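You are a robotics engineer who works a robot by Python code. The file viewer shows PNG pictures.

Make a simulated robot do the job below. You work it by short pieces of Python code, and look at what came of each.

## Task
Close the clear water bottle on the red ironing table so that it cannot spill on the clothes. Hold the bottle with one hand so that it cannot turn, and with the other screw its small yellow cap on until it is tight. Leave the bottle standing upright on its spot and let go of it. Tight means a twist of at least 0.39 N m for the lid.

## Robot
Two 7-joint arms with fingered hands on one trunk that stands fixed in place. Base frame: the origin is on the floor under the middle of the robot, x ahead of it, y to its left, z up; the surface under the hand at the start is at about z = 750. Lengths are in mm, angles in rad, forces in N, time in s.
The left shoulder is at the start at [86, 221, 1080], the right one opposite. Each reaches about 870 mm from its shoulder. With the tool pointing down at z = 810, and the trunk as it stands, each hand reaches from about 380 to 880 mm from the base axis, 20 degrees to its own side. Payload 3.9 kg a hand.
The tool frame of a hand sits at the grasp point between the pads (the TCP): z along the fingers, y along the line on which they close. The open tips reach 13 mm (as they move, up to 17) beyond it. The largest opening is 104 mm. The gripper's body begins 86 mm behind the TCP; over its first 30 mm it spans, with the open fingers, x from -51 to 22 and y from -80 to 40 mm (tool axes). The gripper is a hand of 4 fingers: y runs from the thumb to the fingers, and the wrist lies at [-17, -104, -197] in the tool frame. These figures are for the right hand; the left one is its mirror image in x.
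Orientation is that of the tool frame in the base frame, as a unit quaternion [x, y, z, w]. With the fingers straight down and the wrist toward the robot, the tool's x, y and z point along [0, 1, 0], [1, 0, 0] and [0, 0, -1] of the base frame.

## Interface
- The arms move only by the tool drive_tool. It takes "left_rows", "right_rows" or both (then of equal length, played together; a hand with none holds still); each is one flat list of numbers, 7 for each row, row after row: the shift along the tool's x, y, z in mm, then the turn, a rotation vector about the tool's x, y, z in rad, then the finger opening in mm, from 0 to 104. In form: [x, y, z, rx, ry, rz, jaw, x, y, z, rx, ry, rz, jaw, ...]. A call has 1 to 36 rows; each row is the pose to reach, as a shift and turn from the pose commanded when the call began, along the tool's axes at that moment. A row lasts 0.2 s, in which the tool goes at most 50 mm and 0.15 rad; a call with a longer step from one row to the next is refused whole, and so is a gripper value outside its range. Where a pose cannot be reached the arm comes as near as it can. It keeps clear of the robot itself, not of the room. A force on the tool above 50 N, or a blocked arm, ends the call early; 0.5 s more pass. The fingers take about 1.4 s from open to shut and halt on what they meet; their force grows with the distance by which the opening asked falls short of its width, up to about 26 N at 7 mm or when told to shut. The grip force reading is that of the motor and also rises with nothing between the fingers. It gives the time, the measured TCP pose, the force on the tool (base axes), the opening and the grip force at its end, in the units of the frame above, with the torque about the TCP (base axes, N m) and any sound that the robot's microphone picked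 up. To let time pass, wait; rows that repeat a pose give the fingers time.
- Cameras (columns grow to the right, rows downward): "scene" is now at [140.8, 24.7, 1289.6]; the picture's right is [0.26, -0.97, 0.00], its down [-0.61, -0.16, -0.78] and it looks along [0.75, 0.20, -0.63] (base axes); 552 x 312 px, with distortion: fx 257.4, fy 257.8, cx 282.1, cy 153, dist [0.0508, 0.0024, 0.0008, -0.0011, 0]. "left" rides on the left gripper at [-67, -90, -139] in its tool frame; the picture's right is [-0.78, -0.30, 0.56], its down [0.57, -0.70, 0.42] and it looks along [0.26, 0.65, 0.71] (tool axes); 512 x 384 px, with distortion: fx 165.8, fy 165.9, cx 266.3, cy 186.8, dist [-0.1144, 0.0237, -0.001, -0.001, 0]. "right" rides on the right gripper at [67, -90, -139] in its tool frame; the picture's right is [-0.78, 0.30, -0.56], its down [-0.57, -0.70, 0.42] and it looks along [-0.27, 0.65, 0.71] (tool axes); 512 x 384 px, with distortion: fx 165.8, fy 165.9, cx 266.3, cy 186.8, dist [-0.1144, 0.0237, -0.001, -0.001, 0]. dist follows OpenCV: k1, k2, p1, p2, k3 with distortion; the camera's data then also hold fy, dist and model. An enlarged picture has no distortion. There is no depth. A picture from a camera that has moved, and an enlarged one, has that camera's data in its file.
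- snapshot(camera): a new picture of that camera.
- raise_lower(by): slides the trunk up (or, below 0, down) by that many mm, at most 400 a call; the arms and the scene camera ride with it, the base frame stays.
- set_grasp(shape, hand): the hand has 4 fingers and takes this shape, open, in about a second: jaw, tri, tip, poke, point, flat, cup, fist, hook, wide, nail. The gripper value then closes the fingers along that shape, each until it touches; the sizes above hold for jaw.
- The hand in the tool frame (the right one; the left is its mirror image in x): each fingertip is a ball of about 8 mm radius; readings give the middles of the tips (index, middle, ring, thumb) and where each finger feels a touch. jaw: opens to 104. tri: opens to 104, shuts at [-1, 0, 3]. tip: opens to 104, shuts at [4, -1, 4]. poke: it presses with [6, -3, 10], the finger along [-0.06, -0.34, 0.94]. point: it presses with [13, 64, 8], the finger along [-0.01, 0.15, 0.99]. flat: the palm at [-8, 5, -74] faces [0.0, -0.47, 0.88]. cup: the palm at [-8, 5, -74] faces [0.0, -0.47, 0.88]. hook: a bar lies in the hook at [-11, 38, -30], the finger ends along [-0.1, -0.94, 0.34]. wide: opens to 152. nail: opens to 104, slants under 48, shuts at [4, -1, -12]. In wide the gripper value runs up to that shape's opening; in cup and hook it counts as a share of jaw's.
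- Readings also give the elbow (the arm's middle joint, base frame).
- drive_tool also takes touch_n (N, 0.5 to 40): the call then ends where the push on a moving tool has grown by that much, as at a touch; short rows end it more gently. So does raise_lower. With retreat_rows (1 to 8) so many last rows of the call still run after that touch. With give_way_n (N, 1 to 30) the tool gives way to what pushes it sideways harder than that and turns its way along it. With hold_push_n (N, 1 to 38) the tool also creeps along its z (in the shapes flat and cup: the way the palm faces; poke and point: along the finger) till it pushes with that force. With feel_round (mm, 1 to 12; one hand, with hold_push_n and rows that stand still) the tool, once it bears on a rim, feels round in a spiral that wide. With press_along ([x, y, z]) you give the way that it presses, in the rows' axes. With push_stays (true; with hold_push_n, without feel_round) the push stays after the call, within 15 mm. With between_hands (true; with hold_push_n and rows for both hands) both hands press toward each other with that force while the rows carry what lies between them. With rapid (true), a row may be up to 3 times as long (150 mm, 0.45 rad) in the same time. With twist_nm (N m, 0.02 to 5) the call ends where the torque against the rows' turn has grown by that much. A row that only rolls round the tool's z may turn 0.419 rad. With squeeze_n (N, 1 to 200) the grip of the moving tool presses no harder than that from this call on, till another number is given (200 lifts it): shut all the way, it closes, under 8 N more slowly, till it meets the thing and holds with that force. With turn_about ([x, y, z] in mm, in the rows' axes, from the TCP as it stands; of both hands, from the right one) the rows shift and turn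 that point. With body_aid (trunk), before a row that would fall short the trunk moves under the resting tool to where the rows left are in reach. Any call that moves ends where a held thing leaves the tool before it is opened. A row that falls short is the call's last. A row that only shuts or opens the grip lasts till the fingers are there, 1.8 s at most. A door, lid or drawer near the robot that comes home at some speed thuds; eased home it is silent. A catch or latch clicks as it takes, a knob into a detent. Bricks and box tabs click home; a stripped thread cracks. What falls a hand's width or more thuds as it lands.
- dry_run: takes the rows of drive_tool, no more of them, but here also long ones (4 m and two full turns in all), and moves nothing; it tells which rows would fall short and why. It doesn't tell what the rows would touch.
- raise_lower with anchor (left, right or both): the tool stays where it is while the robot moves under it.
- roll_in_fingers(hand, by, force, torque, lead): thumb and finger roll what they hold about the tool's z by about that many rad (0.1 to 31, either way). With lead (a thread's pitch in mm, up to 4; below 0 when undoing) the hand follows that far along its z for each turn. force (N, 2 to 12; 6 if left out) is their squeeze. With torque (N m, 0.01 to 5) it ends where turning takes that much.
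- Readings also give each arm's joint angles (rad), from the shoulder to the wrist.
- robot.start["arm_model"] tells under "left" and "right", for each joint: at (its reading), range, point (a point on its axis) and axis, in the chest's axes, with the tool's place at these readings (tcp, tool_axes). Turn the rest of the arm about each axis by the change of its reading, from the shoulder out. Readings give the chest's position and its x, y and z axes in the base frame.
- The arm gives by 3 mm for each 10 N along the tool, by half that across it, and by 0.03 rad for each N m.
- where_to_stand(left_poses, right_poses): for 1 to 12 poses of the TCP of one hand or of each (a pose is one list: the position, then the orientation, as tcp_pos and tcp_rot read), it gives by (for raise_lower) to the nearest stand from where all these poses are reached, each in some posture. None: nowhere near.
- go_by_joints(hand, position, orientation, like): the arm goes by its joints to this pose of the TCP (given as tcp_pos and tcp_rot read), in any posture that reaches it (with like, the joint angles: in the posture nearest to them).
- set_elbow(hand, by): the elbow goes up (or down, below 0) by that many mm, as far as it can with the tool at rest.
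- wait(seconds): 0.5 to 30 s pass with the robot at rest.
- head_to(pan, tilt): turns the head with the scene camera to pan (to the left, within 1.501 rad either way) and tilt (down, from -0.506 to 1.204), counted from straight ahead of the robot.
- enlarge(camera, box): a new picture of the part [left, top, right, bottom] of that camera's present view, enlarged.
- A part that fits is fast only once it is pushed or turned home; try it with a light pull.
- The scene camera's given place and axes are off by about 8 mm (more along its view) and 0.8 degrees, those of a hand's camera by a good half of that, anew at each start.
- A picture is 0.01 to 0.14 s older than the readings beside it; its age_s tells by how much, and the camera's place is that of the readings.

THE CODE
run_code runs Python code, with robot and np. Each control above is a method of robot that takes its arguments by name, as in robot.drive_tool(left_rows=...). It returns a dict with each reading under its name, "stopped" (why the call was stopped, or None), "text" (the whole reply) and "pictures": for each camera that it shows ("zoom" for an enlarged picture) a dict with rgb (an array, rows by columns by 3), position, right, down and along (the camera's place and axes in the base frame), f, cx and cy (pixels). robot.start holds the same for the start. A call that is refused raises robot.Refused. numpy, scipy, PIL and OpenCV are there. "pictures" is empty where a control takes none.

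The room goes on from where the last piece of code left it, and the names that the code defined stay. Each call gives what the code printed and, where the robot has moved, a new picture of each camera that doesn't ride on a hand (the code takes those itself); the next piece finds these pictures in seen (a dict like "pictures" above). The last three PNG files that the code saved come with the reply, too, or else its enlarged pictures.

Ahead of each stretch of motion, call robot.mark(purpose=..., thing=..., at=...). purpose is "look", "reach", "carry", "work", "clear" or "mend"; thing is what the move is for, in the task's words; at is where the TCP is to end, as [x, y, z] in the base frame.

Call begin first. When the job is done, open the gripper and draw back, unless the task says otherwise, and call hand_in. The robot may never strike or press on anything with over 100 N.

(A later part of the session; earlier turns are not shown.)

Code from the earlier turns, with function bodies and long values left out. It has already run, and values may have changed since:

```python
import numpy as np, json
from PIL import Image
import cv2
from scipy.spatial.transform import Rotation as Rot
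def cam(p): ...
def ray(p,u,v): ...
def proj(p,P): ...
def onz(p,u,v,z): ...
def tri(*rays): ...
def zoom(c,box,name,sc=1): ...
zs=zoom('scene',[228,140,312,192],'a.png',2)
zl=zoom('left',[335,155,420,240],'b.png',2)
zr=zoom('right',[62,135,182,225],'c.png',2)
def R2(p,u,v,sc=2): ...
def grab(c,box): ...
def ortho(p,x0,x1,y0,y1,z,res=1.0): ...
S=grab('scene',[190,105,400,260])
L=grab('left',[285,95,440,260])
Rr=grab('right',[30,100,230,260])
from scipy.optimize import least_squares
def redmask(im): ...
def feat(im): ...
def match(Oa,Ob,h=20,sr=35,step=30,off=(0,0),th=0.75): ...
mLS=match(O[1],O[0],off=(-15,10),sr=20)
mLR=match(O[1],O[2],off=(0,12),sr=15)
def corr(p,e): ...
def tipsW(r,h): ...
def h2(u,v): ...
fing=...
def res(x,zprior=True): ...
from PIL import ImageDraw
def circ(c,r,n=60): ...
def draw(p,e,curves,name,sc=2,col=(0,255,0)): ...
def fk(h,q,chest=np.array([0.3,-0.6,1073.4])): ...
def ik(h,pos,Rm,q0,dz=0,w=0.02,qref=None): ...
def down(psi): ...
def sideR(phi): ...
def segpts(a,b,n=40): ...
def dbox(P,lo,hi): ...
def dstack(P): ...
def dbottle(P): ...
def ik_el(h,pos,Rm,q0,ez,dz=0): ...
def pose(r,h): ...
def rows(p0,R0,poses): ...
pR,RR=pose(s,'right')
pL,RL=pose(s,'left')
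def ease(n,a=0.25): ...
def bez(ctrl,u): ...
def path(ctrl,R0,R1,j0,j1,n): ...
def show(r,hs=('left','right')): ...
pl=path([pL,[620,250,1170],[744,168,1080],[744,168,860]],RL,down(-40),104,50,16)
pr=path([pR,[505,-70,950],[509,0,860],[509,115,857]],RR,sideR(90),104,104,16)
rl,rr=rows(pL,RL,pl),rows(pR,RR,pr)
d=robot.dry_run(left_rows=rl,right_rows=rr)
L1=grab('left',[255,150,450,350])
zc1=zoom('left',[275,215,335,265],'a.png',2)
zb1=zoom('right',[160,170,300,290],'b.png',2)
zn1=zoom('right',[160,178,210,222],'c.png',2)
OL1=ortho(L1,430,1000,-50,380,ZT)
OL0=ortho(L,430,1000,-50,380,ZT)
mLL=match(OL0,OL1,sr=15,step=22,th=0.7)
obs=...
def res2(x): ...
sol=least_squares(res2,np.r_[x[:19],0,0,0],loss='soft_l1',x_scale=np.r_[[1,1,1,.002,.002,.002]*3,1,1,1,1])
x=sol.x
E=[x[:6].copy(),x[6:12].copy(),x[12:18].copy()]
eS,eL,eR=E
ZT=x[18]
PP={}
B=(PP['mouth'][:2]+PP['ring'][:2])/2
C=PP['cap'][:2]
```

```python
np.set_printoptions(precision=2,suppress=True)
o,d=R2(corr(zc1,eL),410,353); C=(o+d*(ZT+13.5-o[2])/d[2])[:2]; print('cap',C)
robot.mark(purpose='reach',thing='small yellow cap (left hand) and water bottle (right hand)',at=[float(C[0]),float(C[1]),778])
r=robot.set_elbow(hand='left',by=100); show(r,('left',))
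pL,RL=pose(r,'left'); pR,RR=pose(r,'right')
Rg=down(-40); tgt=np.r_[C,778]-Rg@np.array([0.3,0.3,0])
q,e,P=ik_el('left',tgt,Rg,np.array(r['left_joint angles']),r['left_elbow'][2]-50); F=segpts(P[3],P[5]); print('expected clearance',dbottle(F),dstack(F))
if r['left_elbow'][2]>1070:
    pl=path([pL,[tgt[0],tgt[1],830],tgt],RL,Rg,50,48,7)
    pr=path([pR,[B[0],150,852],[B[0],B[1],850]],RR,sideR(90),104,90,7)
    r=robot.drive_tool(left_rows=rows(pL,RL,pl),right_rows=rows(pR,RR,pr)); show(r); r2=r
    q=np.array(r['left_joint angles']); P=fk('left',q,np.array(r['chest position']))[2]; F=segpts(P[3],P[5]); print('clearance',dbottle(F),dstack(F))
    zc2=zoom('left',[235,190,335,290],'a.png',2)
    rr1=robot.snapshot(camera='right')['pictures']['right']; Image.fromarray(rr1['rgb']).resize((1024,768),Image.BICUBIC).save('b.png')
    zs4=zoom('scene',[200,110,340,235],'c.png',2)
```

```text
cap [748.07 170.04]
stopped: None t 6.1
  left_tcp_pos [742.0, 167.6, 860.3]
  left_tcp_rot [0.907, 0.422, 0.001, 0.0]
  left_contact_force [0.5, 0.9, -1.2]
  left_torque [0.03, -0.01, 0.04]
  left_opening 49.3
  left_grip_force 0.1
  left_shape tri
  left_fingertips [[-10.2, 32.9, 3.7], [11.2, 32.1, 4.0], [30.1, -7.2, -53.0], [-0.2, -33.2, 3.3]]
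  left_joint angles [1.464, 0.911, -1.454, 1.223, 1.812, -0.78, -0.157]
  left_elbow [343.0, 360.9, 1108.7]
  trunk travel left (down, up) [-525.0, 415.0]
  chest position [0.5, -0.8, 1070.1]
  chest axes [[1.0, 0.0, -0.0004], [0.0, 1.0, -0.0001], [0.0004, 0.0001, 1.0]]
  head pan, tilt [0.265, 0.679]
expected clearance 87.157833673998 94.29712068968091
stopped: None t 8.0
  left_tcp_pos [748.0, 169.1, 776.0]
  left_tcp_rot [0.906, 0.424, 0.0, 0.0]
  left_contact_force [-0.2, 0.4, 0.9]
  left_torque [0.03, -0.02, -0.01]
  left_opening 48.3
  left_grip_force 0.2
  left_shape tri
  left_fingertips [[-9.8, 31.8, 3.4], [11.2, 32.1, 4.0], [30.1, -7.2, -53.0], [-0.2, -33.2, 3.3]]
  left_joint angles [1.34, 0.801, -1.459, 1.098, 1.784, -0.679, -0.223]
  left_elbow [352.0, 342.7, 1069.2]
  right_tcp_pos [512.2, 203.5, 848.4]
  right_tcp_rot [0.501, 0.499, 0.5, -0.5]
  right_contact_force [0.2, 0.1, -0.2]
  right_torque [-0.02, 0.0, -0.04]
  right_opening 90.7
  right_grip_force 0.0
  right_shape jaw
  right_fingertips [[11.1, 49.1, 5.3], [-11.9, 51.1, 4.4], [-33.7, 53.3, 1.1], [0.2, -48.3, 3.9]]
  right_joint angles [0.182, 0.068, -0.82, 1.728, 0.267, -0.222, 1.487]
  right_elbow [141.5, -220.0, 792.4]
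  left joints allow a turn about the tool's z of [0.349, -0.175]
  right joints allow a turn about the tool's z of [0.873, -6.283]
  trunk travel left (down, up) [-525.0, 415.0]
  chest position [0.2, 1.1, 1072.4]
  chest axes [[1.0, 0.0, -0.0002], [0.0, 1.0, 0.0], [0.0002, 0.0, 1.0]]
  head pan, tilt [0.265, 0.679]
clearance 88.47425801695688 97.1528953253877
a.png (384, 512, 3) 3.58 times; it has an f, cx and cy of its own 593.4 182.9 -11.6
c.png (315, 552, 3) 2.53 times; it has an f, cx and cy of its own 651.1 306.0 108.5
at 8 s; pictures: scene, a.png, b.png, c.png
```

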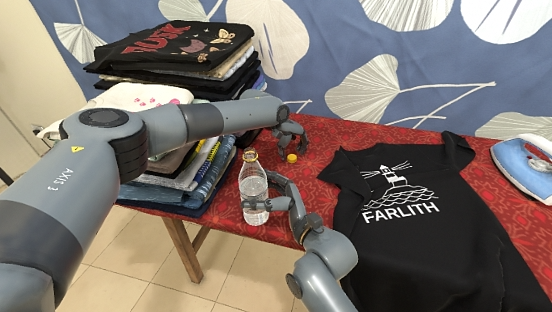

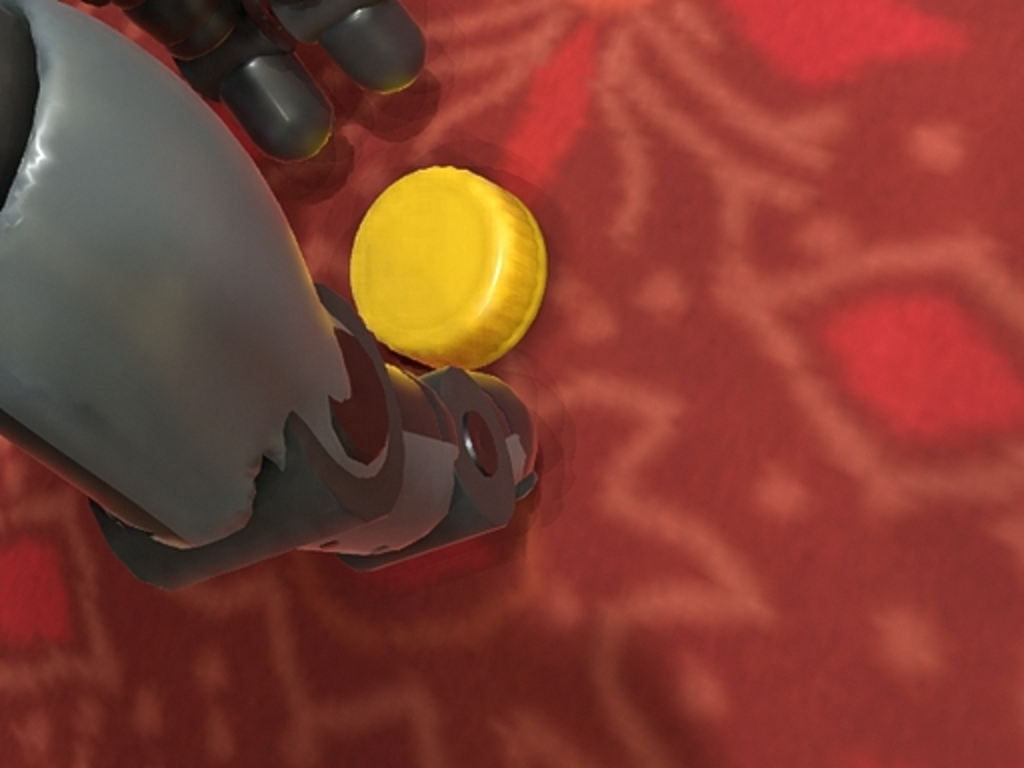

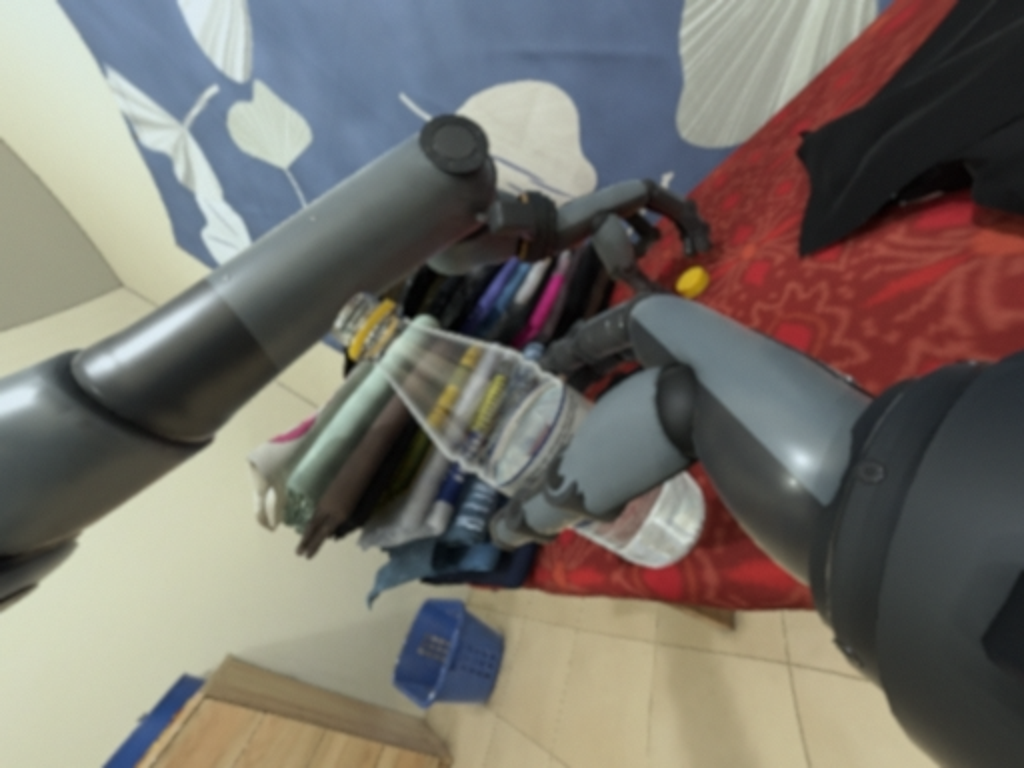

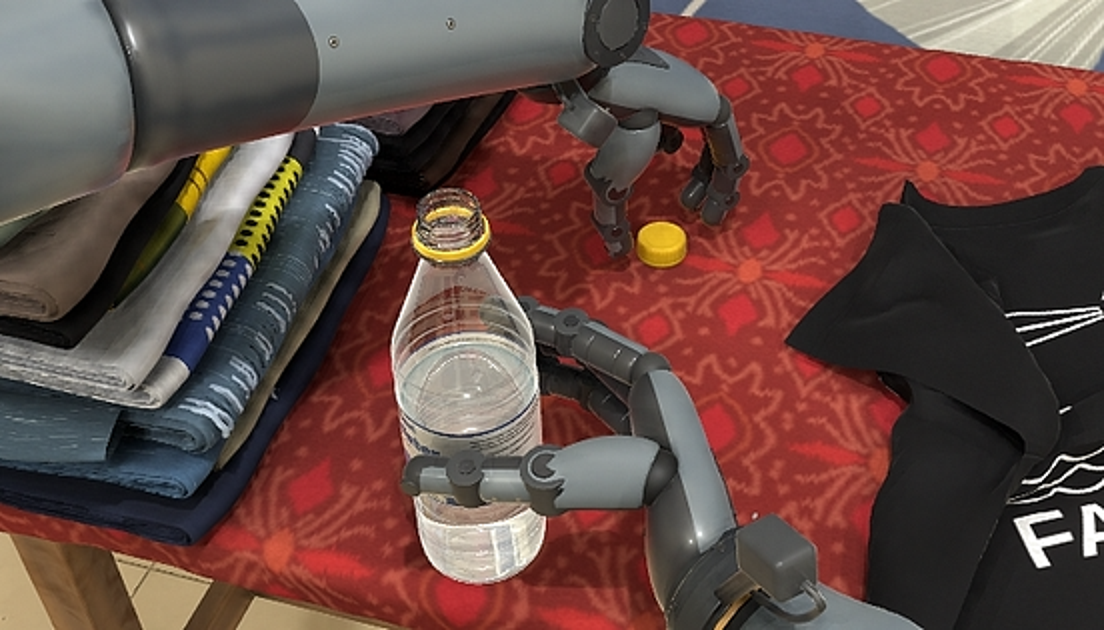

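```python
robot.mark(purpose='reach',thing='water bottle',at=[511,203,848])
r=robot.drive_tool(right_rows=[0,-1.3,0,0,0,0,80, 0,-1.3,0,0,0,0,72, 0,-1.3,0,0,0,0,66, 0,-1.3,0,0,0,0,62, 0,-1.3,0,0,0,0,58, 0,-1.3,0,0,0,0,50, 0,-1.3,0,0,0,0,50],squeeze_n=20); show(r); r3=r
zc2=grab('left',[255,200,315,255])
pL,RL=pose(r,'left')
tl_=tipsW(r,'left')
draw(zc2,eL,[circ([*C,ZT+13],13.5),circ([*C,ZT+11.5],15),circ([*C,ZT+0.5],15.3)]+[t[None] for t in tl_],'a.png',col=(0,0,255))
zb2=grab('right',[150,130,360,295])
draw(zb2,eR,[circ([*B,ZT+h],31.5) for h in (8,65,110,135)]+[circ(PP['mouth'],12.6)],'b.png')
zs4=grab('scene',[200,140,310,232])
draw(zs4,eS,[circ([*B,ZT+h],31.5) for h in (8,65,110,135)]+[circ(PP['mouth'],12.6)],'c.png')
print(RL.T@(np.r_[C,ZT]-pL))
```

```text
stopped: None t 10.5
  left_tcp_pos [748.0, 169.5, 776.2]
  left_tcp_rot [0.906, 0.424, 0.0, 0.0]
  left_contact_force [-0.1, 0.5, 0.0]
  left_mean force [-0.06, 0.11, -0.06]
  left_torque [-0.03, -0.02, -0.03]
  left_opening 48.3
  left_grip_force 0.0
  left_shape tri
  left_fingertips [[-9.8, 31.8, 3.4], [11.2, 32.1, 4.0], [30.1, -7.2, -53.0], [-0.2, -33.2, 3.3]]
  left_joint angles [1.34, 0.801, -1.461, 1.098, 1.784, -0.679, -0.223]
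  left_elbow [352.0, 342.7, 1069.2]
  right_tcp_pos [511.8, 202.9, 847.8]
  right_tcp_rot [0.502, 0.499, 0.501, -0.498]
  right_contact_force [-0.1, 1.1, 0.8]
  right_mean force [-0.02, 0.24, 0.11]
  right_torque [0.0, -0.01, 0.0]
  right_opening 52.8
  right_grip_force 15.4
  right_shape jaw
  right_fingertips [[9.8, 36.6, 4.7], [-11.1, 35.7, 3.5], [-32.9, 35.7, 2.0], [0.1, -34.5, 2.9]]
  right_touch [[9.7, 31.6, 4.4], [-11.0, 31.0, 4.5], [-33.3, 29.8, 1.1], [-0.3, -28.6, 1.9]]
  right_joint angles [0.178, 0.068, -0.82, 1.73, 0.265, -0.222, 1.485]
  right_elbow [141.6, -216.2, 790.7]
  right joints allow a turn about the tool's z of [0.873, -6.283]
  trunk travel left (down, up) [-525.0, 415.0]
  chest position [0.2, 1.3, 1072.4]
  chest axes [[1.0, 0.0001, -0.0002], [-0.0001, 1.0, -0.0002], [0.0002, 0.0002, 1.0]]
  head pan, tilt [0.265, 0.679]
[ 0.46 -0.29 24.57]
at 10 s; pictures: scene, a.png, b.png, c.png
```

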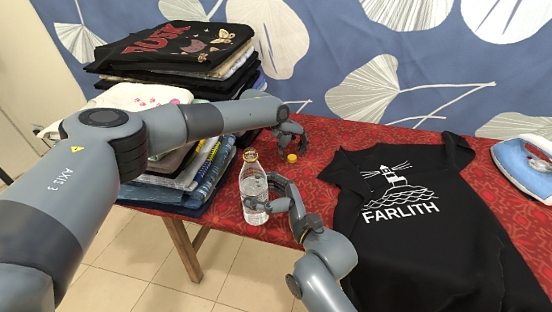

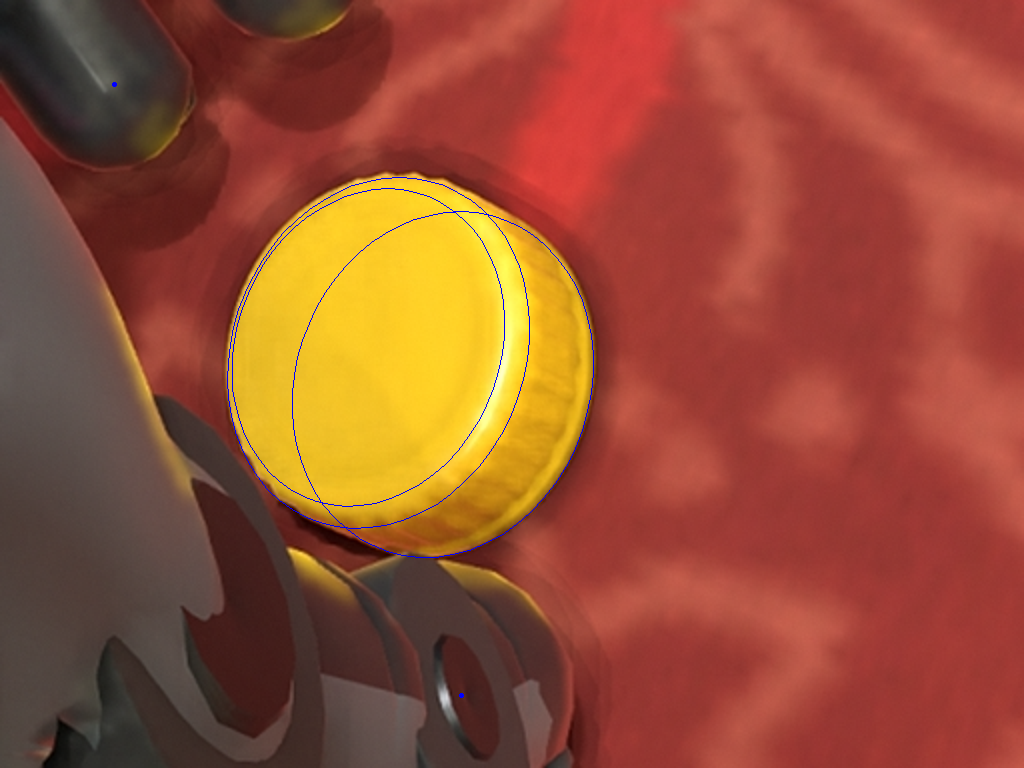

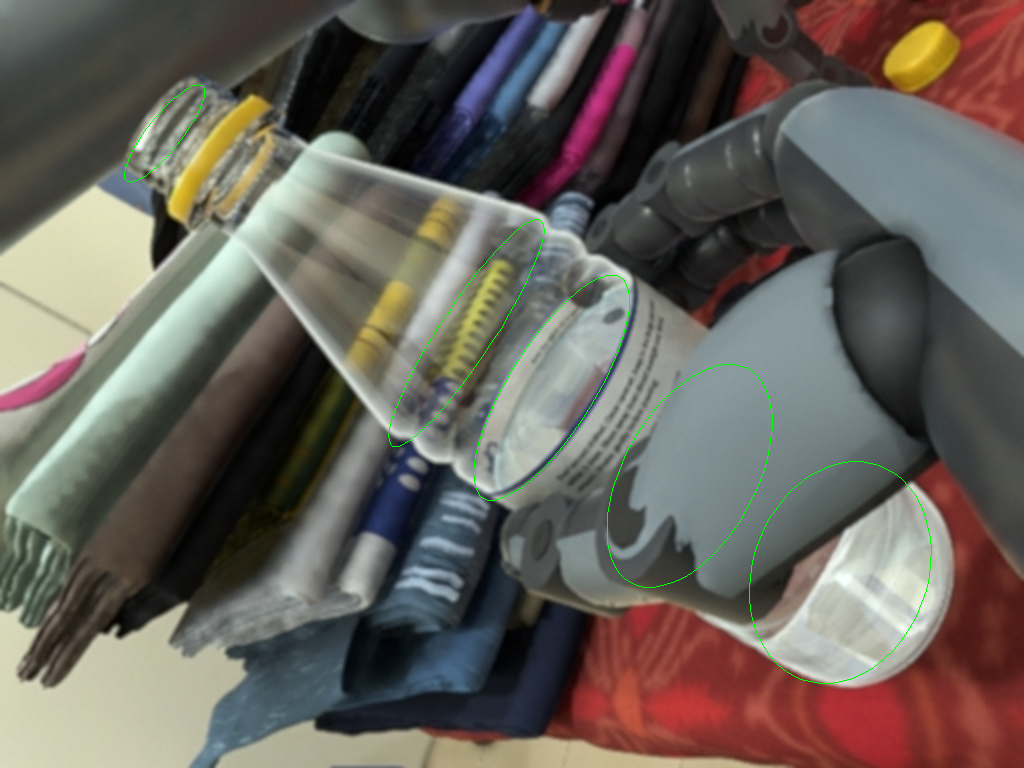

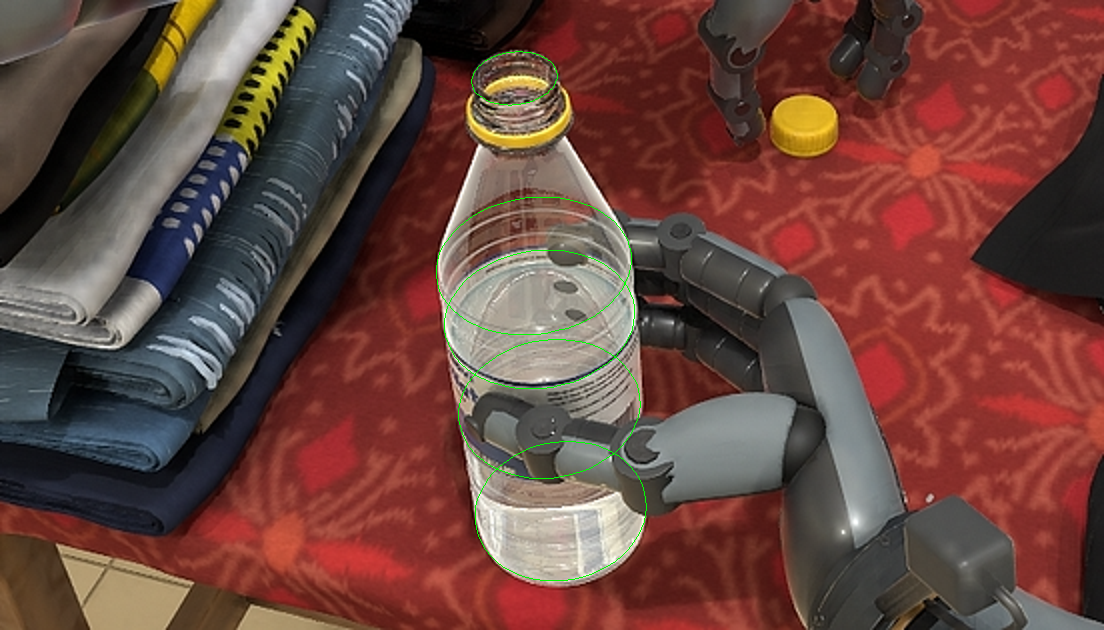

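```python
robot.mark(purpose='reach',thing='small yellow cap',at=[748,170,764])
rws=[]
for zz,j in ((4,44),(8,41),(10,41),(11.5,41),(13,41),(14.5,41),(16,41),(17,41)): rws+=[0.2,0,zz,0,0,0,j]
rws+=[0.2,0,16.2,0,0,0,41]
r=robot.drive_tool(left_rows=rws,touch_n=2.0,retreat_rows=1); show(r,('left',)); print(r['text'][:300])
zc2=zoom('left',[250,195,320,260],'a.png',2)
zr2=zoom('right',[305,105,370,160],'b.png',2)
```

```text
stopped: stopped in row 9 (left hand): the force on the tool changed by as much as was asked; the commanded pose now lies on the row's line, as far along as the tool got t 12.7
  left_tcp_pos [748.8, 168.8, 762.5]
  left_tcp_rot [0.906, 0.424, 0.0, 0.0]
  left_contact_force [-0.3, -0.3, 1.6]
  left_torque [-0.01, -0.04, -0.03]
  left_opening 40.8
  left_grip_force 0.0
  left_shape tri
  left_fingertips [[-9.1, 28.2, 3.6], [11.0, 28.3, 4.7], [30.3, -6.7, -54.2], [0.3, -28.4, 3.1]]
  left_touch [[-14.6, 28.0, 13.0], None, None, None]
  left_joint angles [1.316, 0.775, -1.452, 1.066, 1.78, -0.667, -0.243]
  left_elbow [351.6, 340.0, 1060.5]
  left joints allow a turn about the tool's z of [0.349, 0.0]
  trunk travel left (down, up) [-526.0, 414.0]
  chest position [0.1, 1.3, 1072.4]
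  chest axes [[1.0, 0.0, -0.0001], [0.0, 1.0, -0.0001], [0.0001, 0.0001, 1.0]]
  head pan, tilt [0.265, 0.679]
  stopped in row 9 (left hand) the force on the tool changed by as much as was asked; the commanded pose now lies on the row's line, as far along as the tool got
time: 12.7
left_tcp_pos: [748.8, 168.8, 762.5]
left_tcp_rot: [0.906, 0.424, 0.0, 0.0]
left_contact_force: [-0.3, -0.3, 1.6]
left_torque: [-0.01, -0.04, -0.03]
left_opening: 40.8
left_grip_force: 0.0
left_shape: tri
left_fingertips: [[-9.1, 28.2, 3.6], [11.0, 28.3, 4.7], [30.3, -6.7, -54.2], [0.3, -2
a.png (384, 512, 3) 5.66 times; it has an f, cx and cy of its own 938.9 144.9 -46.3
b.png (384, 512, 3) 6.30 times; it has an f, cx and cy of its own 1044.5 -219.5 554.0
at 13 s; pictures: scene, a.png, b.png
```

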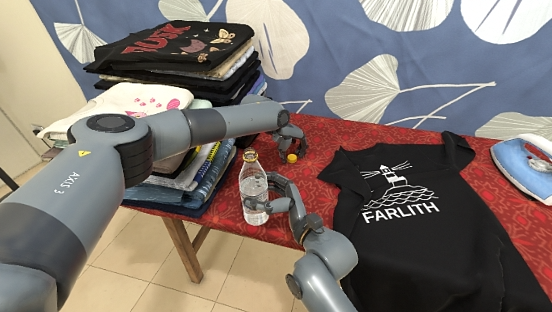

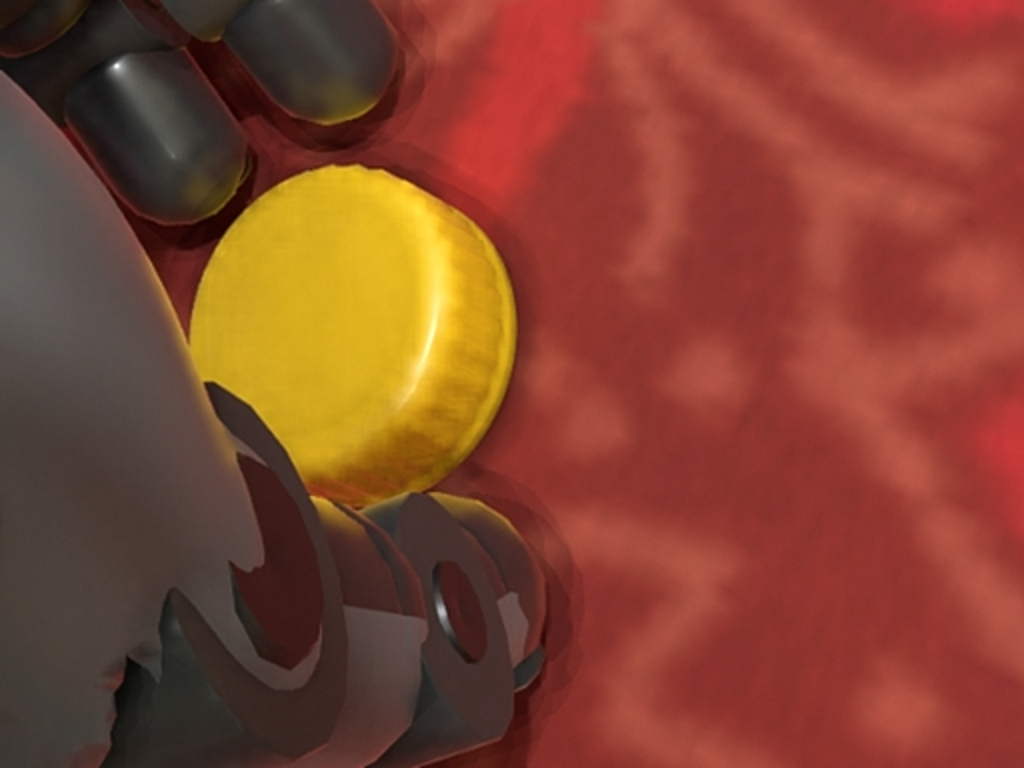

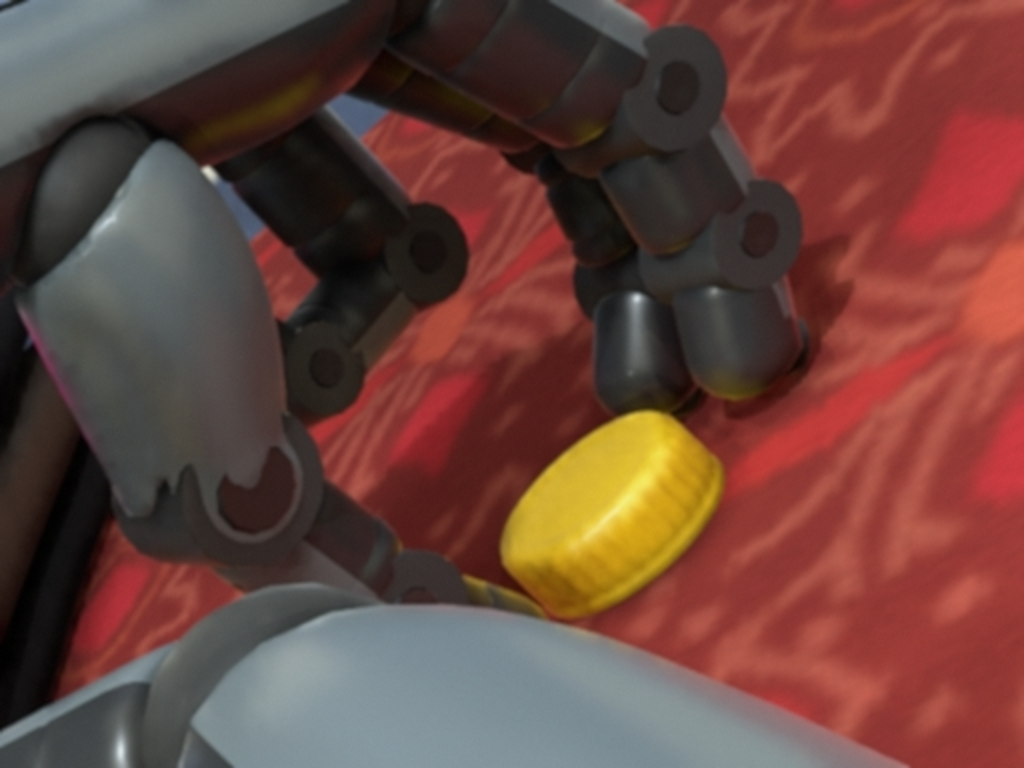

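```python
r=robot.drive_tool(left_rows=[0,-0.3,-0.6,0,0,0,34, 0,-0.3,-0.6,0,0,0,28, 0,-0.3,-0.6,0,0,0,22, 0,-0.3,-0.6,0,0,0,12, 0,-0.3,-0.6,0,0,0,12],squeeze_n=14); show(r,('left',)); r4=r
zc4=zoom('left',[250,195,320,260],'a.png',2)
zr4=zoom('right',[305,105,370,160],'b.png',2)
zs4=zoom('scene',[268,130,318,170],'c.png',2)
```

```text
stopped: None t 14.7
  left_tcp_pos [747.9, 170.1, 762.6]
  left_tcp_rot [0.906, 0.424, 0.0, 0.0]
  left_contact_force [-0.4, 0.4, -0.4]
  left_mean force [0.13, 0.03, 0.33]
  left_torque [-0.02, -0.04, 0.01]
  left_opening 26.7
  left_grip_force 13.9
  left_shape tri
  left_fingertips [[-8.4, 21.7, 4.3], [10.8, 20.6, 2.9], [29.8, -5.3, -63.6], [0.1, -18.5, 2.1]]
  left_touch [[-5.0, 16.0, 3.6], [8.3, 17.5, 3.3], None, [0.8, -12.7, 2.7]]
  left_joint angles [1.316, 0.78, -1.452, 1.073, 1.777, -0.665, -0.239]
  left_elbow [351.8, 340.0, 1059.6]
  left joints allow a turn about the tool's z of [0.349, 0.0]
  trunk travel left (down, up) [-526.0, 414.0]
  chest position [0.3, 1.3, 1072.4]
  chest axes [[1.0, 0.0, -0.0003], [0.0, 1.0, -0.0001], [0.0003, 0.0001, 1.0]]
  head pan, tilt [0.265, 0.679]
a.png (384, 512, 3) 5.66 times; it has an f, cx and cy of its own 938.9 144.9 -46.3
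b.png (384, 512, 3) 6.30 times; it has an f, cx and cy of its own 1044.5 -219.5 554.0
c.png (315, 552, 3) 7.87 times; it has an f, cx and cy of its own 2026.6 190.1 180.9
at 15 s; pictures: scene, a.png, b.png, c.png
```

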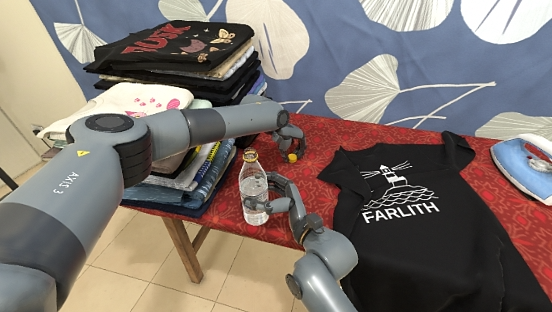

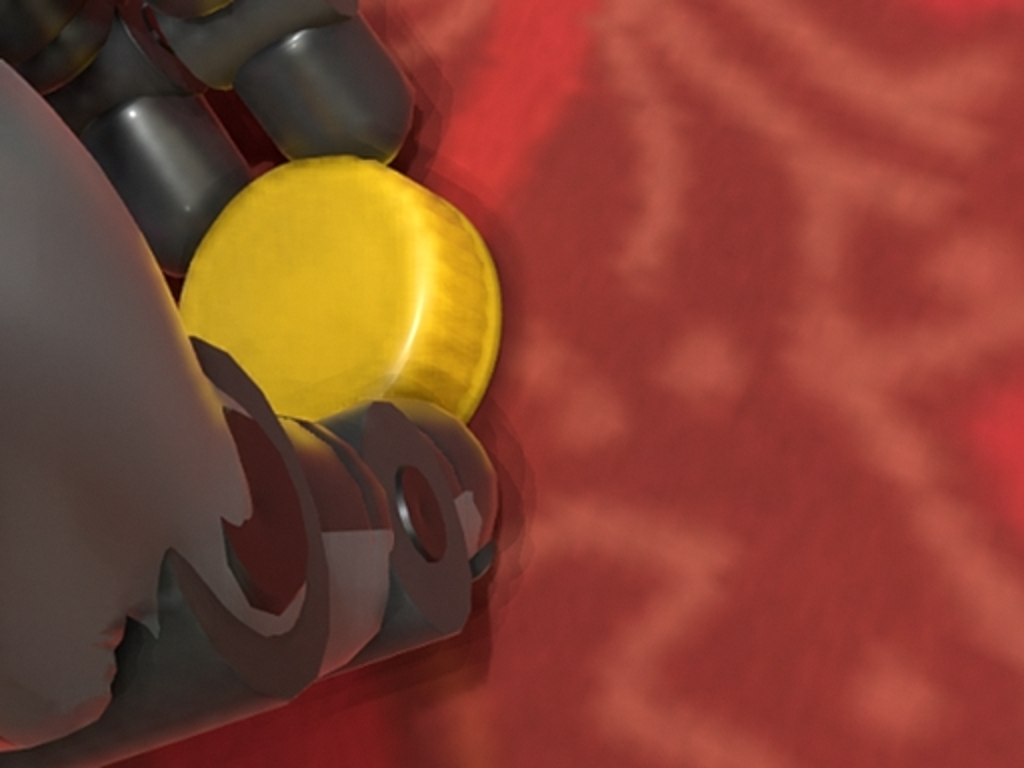

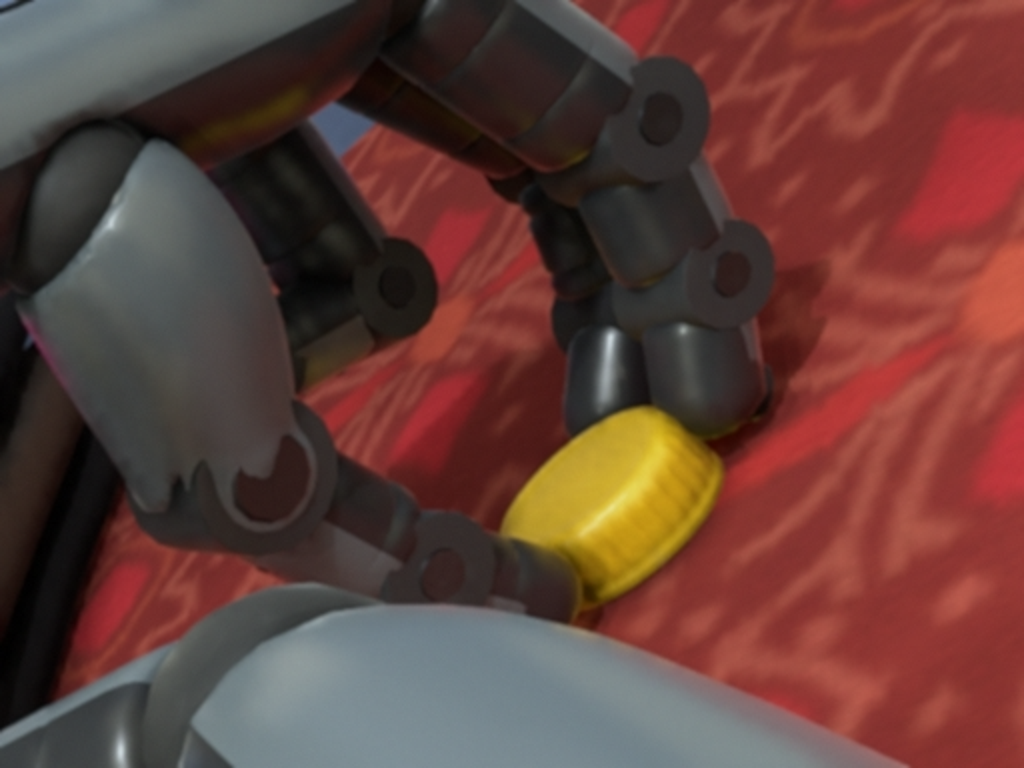

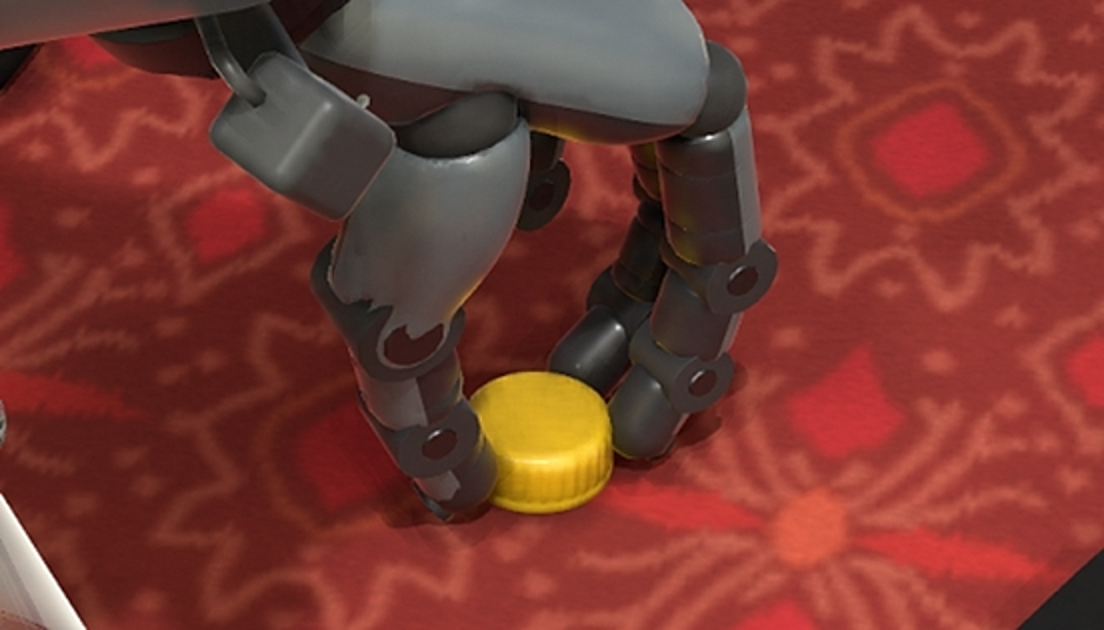

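```python
pL,RL=pose(r4,'left')
for psi in (30,45,60,75):
    pl=path([pL,[748,170,1010],[640,188,1075],[511,203,1050],[511.3,202.5,992]],RL,down(psi),12,12,18)
    d=robot.dry_run(left_rows=rows(pL,RL,pl)); print(psi,d['text'][:400])
print(np.array([p[0] for p in pl]).round())
for psi in (45,60):
    seq=[([748,170,900],down(-30),12),([600,190,1020],down(10),12),([511,203,992],down(psi),12)]+[([511,203,968],down(a),12) for a in np.arange(psi,-200,-15)]
    d=robot.dry_run(left_rows=rows(pL,RL,seq)); print(psi,np.arange(psi,-200,-15),d['text'][:900])
```

```text
30 every row is in reach
left fingertips at the last pose, as now bent (base frame): [[535.0, 205.0, 989.0], [525.0, 223.0, 990.0], [493.0, 226.0, 1057.0], [496.0, 193.0, 991.0]]
45 every row is in reach
left fingertips at the last pose, as now bent (base frame): [[534.0, 211.0, 989.0], [520.0, 225.0, 990.0], [488.0, 220.0, 1057.0], [499.0, 189.0, 991.0]]
60 every row is in reach
left fingertips at the last pose, as now bent (base frame): [[531.0, 216.0, 989.0], [513.0, 226.0, 990.0], [484.0, 213.0, 1057.0], [503.0, 186.0, 991.0]]
75 every row is in reach
left fingertips at the last pose, as now bent (base frame): [[527.0, 221.0, 989.0], [507.0, 226.0, 990.0], [482.0, 206.0, 1057.0], [507.0, 184.0, 991.0]]
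[[ 748.  170.  768.]
 [ 748.  170.  780.]
 [ 747.  170.  800.]
 [ 745.  171.  827.]
 [ 741.  171.  859.]
 [ 734.  172.  891.]
 [ 724.  174.  922.]
 [ 711.  176.  951.]
 [ 694.  178.  979.]
 [ 672.  182. 1003.]
 [ 646.  185. 1022.]
 [ 616.  189. 1034.]
 [ 584.  194. 1039.]
 [ 553.  198. 1035.]
 [ 529.  201. 1023.]
 [ 516.  202. 1009.]
 [ 512.  202.  997.]
 [ 511.  202.  992.]]
45 [  45   30   15    0  -15  -30  -45  -60  -75  -90 -105 -120 -135 -150
 -165 -180 -195] every row is in reach
left fingertips at the last pose, as now bent (base frame): [[494.0, 217.0, 965.0], [489.0, 198.0, 966.0], [509.0, 173.0, 1033.0], [530.0, 198.0, 967.0]]
60 [  60   45   30   15    0  -15  -30  -45  -60  -75  -90 -105 -120 -135
 -150 -165 -180 -195] every row is in reach
left fingertips at the last pose, as now bent (base frame): [[494.0, 217.0, 965.0], [489.0, 198.0, 966.0], [509.0, 173.0, 1033.0], [530.0, 198.0, 967.0]]
at 15 s; pictures: scene
```

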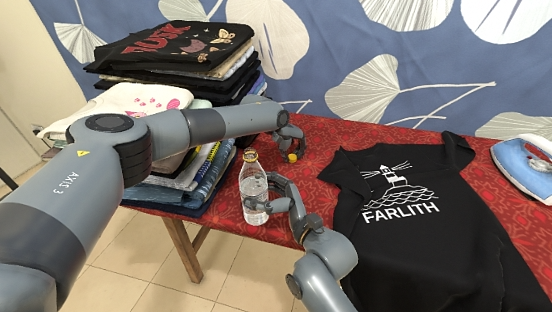

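```python
pl=path([pL,[748,170,1010],[640,188,1075],[511,203,1050],[511.3,202.0,990]],RL,down(60),12,12,18)
robot.mark(purpose='carry',thing='small yellow cap',at=[511,202,990])
r=robot.drive_tool(left_rows=rows(pL,RL,pl),right_rows=[0,0,0,0,0,0,44]*18); show(r); r5=r
zl5=zoom('left',[245,195,325,265],'a.png',2)
zr5=zoom('right',[135,115,215,190],'b.png',2)
zs5=zoom('scene',[222,125,282,175],'c.png',2)
```

```text
stopped: None t 18.7
  left_tcp_pos [512.1, 202.0, 990.6]
  left_tcp_rot [0.258, 0.966, 0.001, -0.002]
  left_contact_force [0.8, -0.5, -0.4]
  left_torque [-0.01, -0.02, 0.02]
  left_opening 26.6
  left_grip_force 14.4
  left_shape tri
  left_fingertips [[-8.4, 21.7, 4.3], [10.8, 20.6, 2.9], [29.8, -5.3, -63.6], [0.1, -18.5, 2.1]]
  left_touch [[-6.1, 15.7, 2.5], [7.9, 16.6, 2.9], None, [0.9, -12.7, 1.4]]
  left_joint angles [1.916, 1.307, -1.632, 2.255, 1.478, -1.789, 2.29]
  left_elbow [257.9, 416.6, 1225.5]
  right_tcp_pos [511.8, 202.5, 847.7]
  right_tcp_rot [0.501, 0.499, 0.501, -0.499]
  right_contact_force [1.0, 0.4, 0.3]
  right_torque [0.06, -0.05, -0.03]
  right_opening 53.5
  right_grip_force 19.7
  right_shape jaw
  right_fingertips [[9.2, 35.1, 4.9], [-11.1, 35.7, 3.5], [-33.1, 35.5, 0.5], [0.1, -34.5, 2.9]]
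  right_touch [[9.4, 30.3, 4.7], [-10.9, 30.8, 3.9], [-32.9, 30.0, 0.4], [-0.3, -30.3, 2.9]]
  right_joint angles [0.178, 0.07, -0.822, 1.73, 0.267, -0.218, 1.485]
  right_elbow [137.8, -217.7, 793.3]
  left joints allow a turn about the tool's z of [4.887, -0.873]
  right joints allow a turn about the tool's z of [0.698, -5.236]
  trunk travel left (down, up) [-526.0, 414.0]
  chest position [0.1, 0.1, 1073.3]
  chest axes [[1.0, 0.0, -0.0004], [0.0, 1.0, 0.0001], [0.0004, -0.0001, 1.0]]
  head pan, tilt [0.265, 0.679]
a.png (384, 512, 3) 5.24 times; it has an f, cx and cy of its own 868.0 152.5 -43.4
b.png (384, 512, 3) 4.69 times; it has an f, cx and cy of its own 777.2 713.8 367.3
c.png (315, 552, 3) 6.30 times; it has an f, cx and cy of its own 1622.0 464.8 176.2
at 19 s; pictures: scene, a.png, b.png, c.png
```

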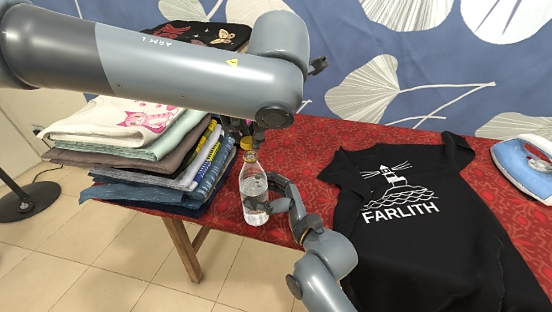

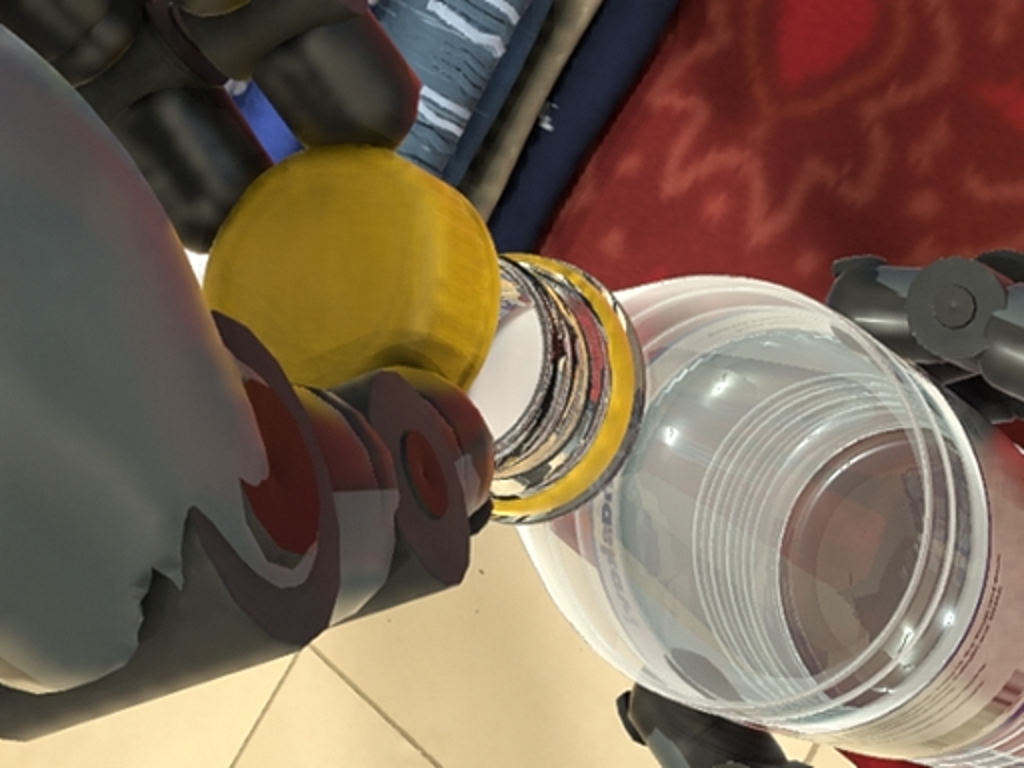

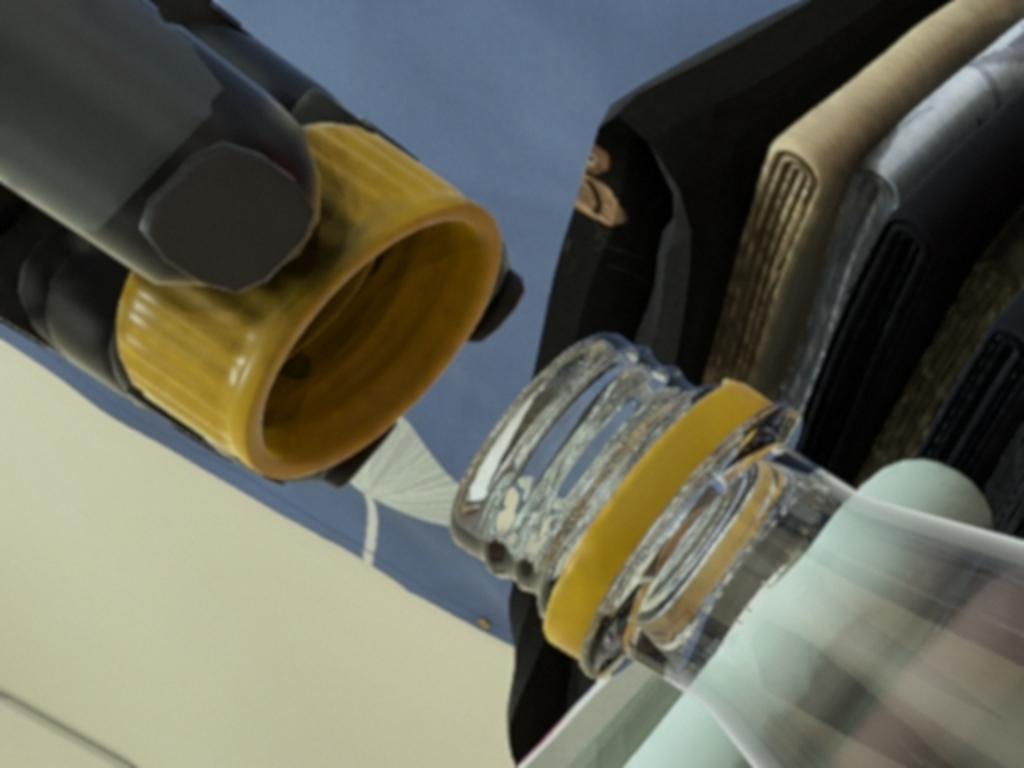

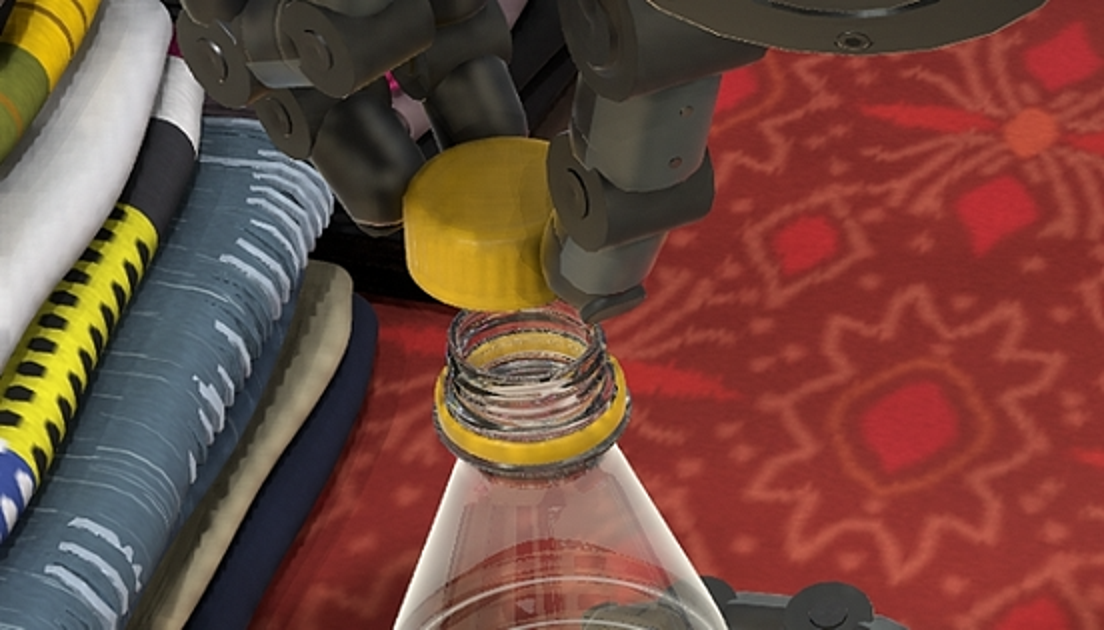

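```python
def circ3(c,r,ax,n=180):
    ax=np.array(ax,float); ax/=np.linalg.norm(ax); a=np.cross(ax,[1,0,0]); a/=np.linalg.norm(a); b=np.cross(ax,a)
    t=np.linspace(0,2*np.pi,n); return np.array(c)+r*(np.cos(t)[:,None]*a+np.sin(t)[:,None]*b)
def ycont(p,seed,sc=2):
    im=cv2.resize(p['rgb'],None,fx=sc,fy=sc,interpolation=cv2.INTER_CUBIC); hsv=cv2.cvtColor(cv2.GaussianBlur(im,(0,0),1.2),cv2.COLOR_RGB2HSV)
    m=((hsv[...,0]>=14)&(hsv[...,0]<=32)&(hsv[...,1]>135)&(hsv[...,2]>45)).astype(np.uint8)
    m=cv2.morphologyEx(m,cv2.MORPH_OPEN,np.ones((5,5),np.uint8))
    n,lab=cv2.connectedComponents(m); mm=(lab==lab[seed[1],seed[0]]).astype(np.uint8)
    return max(cv2.findContours(mm,cv2.RETR_EXTERNAL,cv2.CHAIN_APPROX_NONE)[0],key=len)[:,0].astype(float)
def hullpts(c,tol=1.5):
    h=cv2.convexHull(c.astype(np.float32)); return np.array([q for q in c[::4] if abs(cv2.pointPolygonTest(h,(float(q[0]),float(q[1])),True))<tol])
def capmodel(c,ax):
    ax=np.array(ax)/np.linalg.norm(ax)
    return [circ3(c+ax*0.5,15.3,ax),circ3(c+ax*11.3,15.0,ax),circ3(c+ax*13,13.5,ax)]
def sdist(p,e,curves,P2,sc=2):
    uv=(proj(corr(p,e),np.vstack(curves))+.5)*sc-.5
    h=cv2.convexHull(uv.astype(np.float32))[:,0].astype(float)
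    idx=cv2.convexHull(uv.astype(np.float32),returnPoints=False)[:,0]; h=uv[idx]
    a=h; b=np.roll(h,-1,0); t=b-a; ln=np.linalg.norm(t,axis=1); ok=ln>1e-3; a,t,ln=a[ok],t[ok],ln[ok]
    n=np.stack([t[:,1],-t[:,0]],1)/ln[:,None]; n*=np.sign(((a-h.mean(0))*n).sum(1))[:,None]
    return ((P2[:,None]-a[None])*n[None]).sum(2).max(1)
cl=hullpts(ycont(zl5,(330,260))); cr=hullpts(ycont(zr5,(200,370))); cs=hullpts(ycont(zs5,(470,220)))
cl=cl[(cl[:,0]>400)&(cl[:,1]<380)|((cl[:,0]<250)&(cl[:,1]<290)&(cl[:,1]>190))]
cs=cs[cs[:,0]<540]
def fcap(v):
    cv=capmodel(v[:3],[v[3],v[4],1]); return np.r_[sdist(zl5,eL,cv,cl)/10,sdist(zr5,eR,cv,cr)/10,sdist(zs5,eS,cv,cs)/6.5]
so=least_squares(fcap,[512,204,978,0,0],loss='soft_l1',f_scale=0.2,x_scale=[1,1,1,.05,.05]); vc=so.x; print('cap',vc,np.degrees(vc[3:]),np.abs(so.fun).mean())
def cdist(p,e,curve,P2,sc=2):
    uv=(proj(corr(p,e),curve)+.5)*sc-.5; return np.linalg.norm(np.array(P2,float)[:,None]-uv[None],axis=2).min(1)
M0=np.array([512,202.8,962.5])
cur=capmodel(vc[:3],[vc[3],vc[4],1])+[circ(M0,12.6),circ(M0-[0,0,11.5],15.2),circ(M0-[0,0,15],15.2)]
for p,e,n,c in((zl5,eL,'a.png',cl),(zr5,eR,'b.png',cr),(zs5,eS,'c.png',cs)):
    im=draw(p,e,cur,None,col=(0,255,255)); d=ImageDraw.Draw(im)
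    for q in c: d.ellipse([q[0]-1,q[1]-1,q[0]+1,q[1]+1],fill=(255,0,0))
    im.save(n)
pL,RL=pose(r5,'left'); print('cap in tool',RL.T@(vc[:3]-pL))
```

```text
cap [512.45 203.49 979.02   0.02  -0.01] [ 1.34 -0.4 ] 0.5535235934397312
cap in tool [ 0.39  1.46 11.59]
at 19 s; pictures: a.png, b.png, c.png
```

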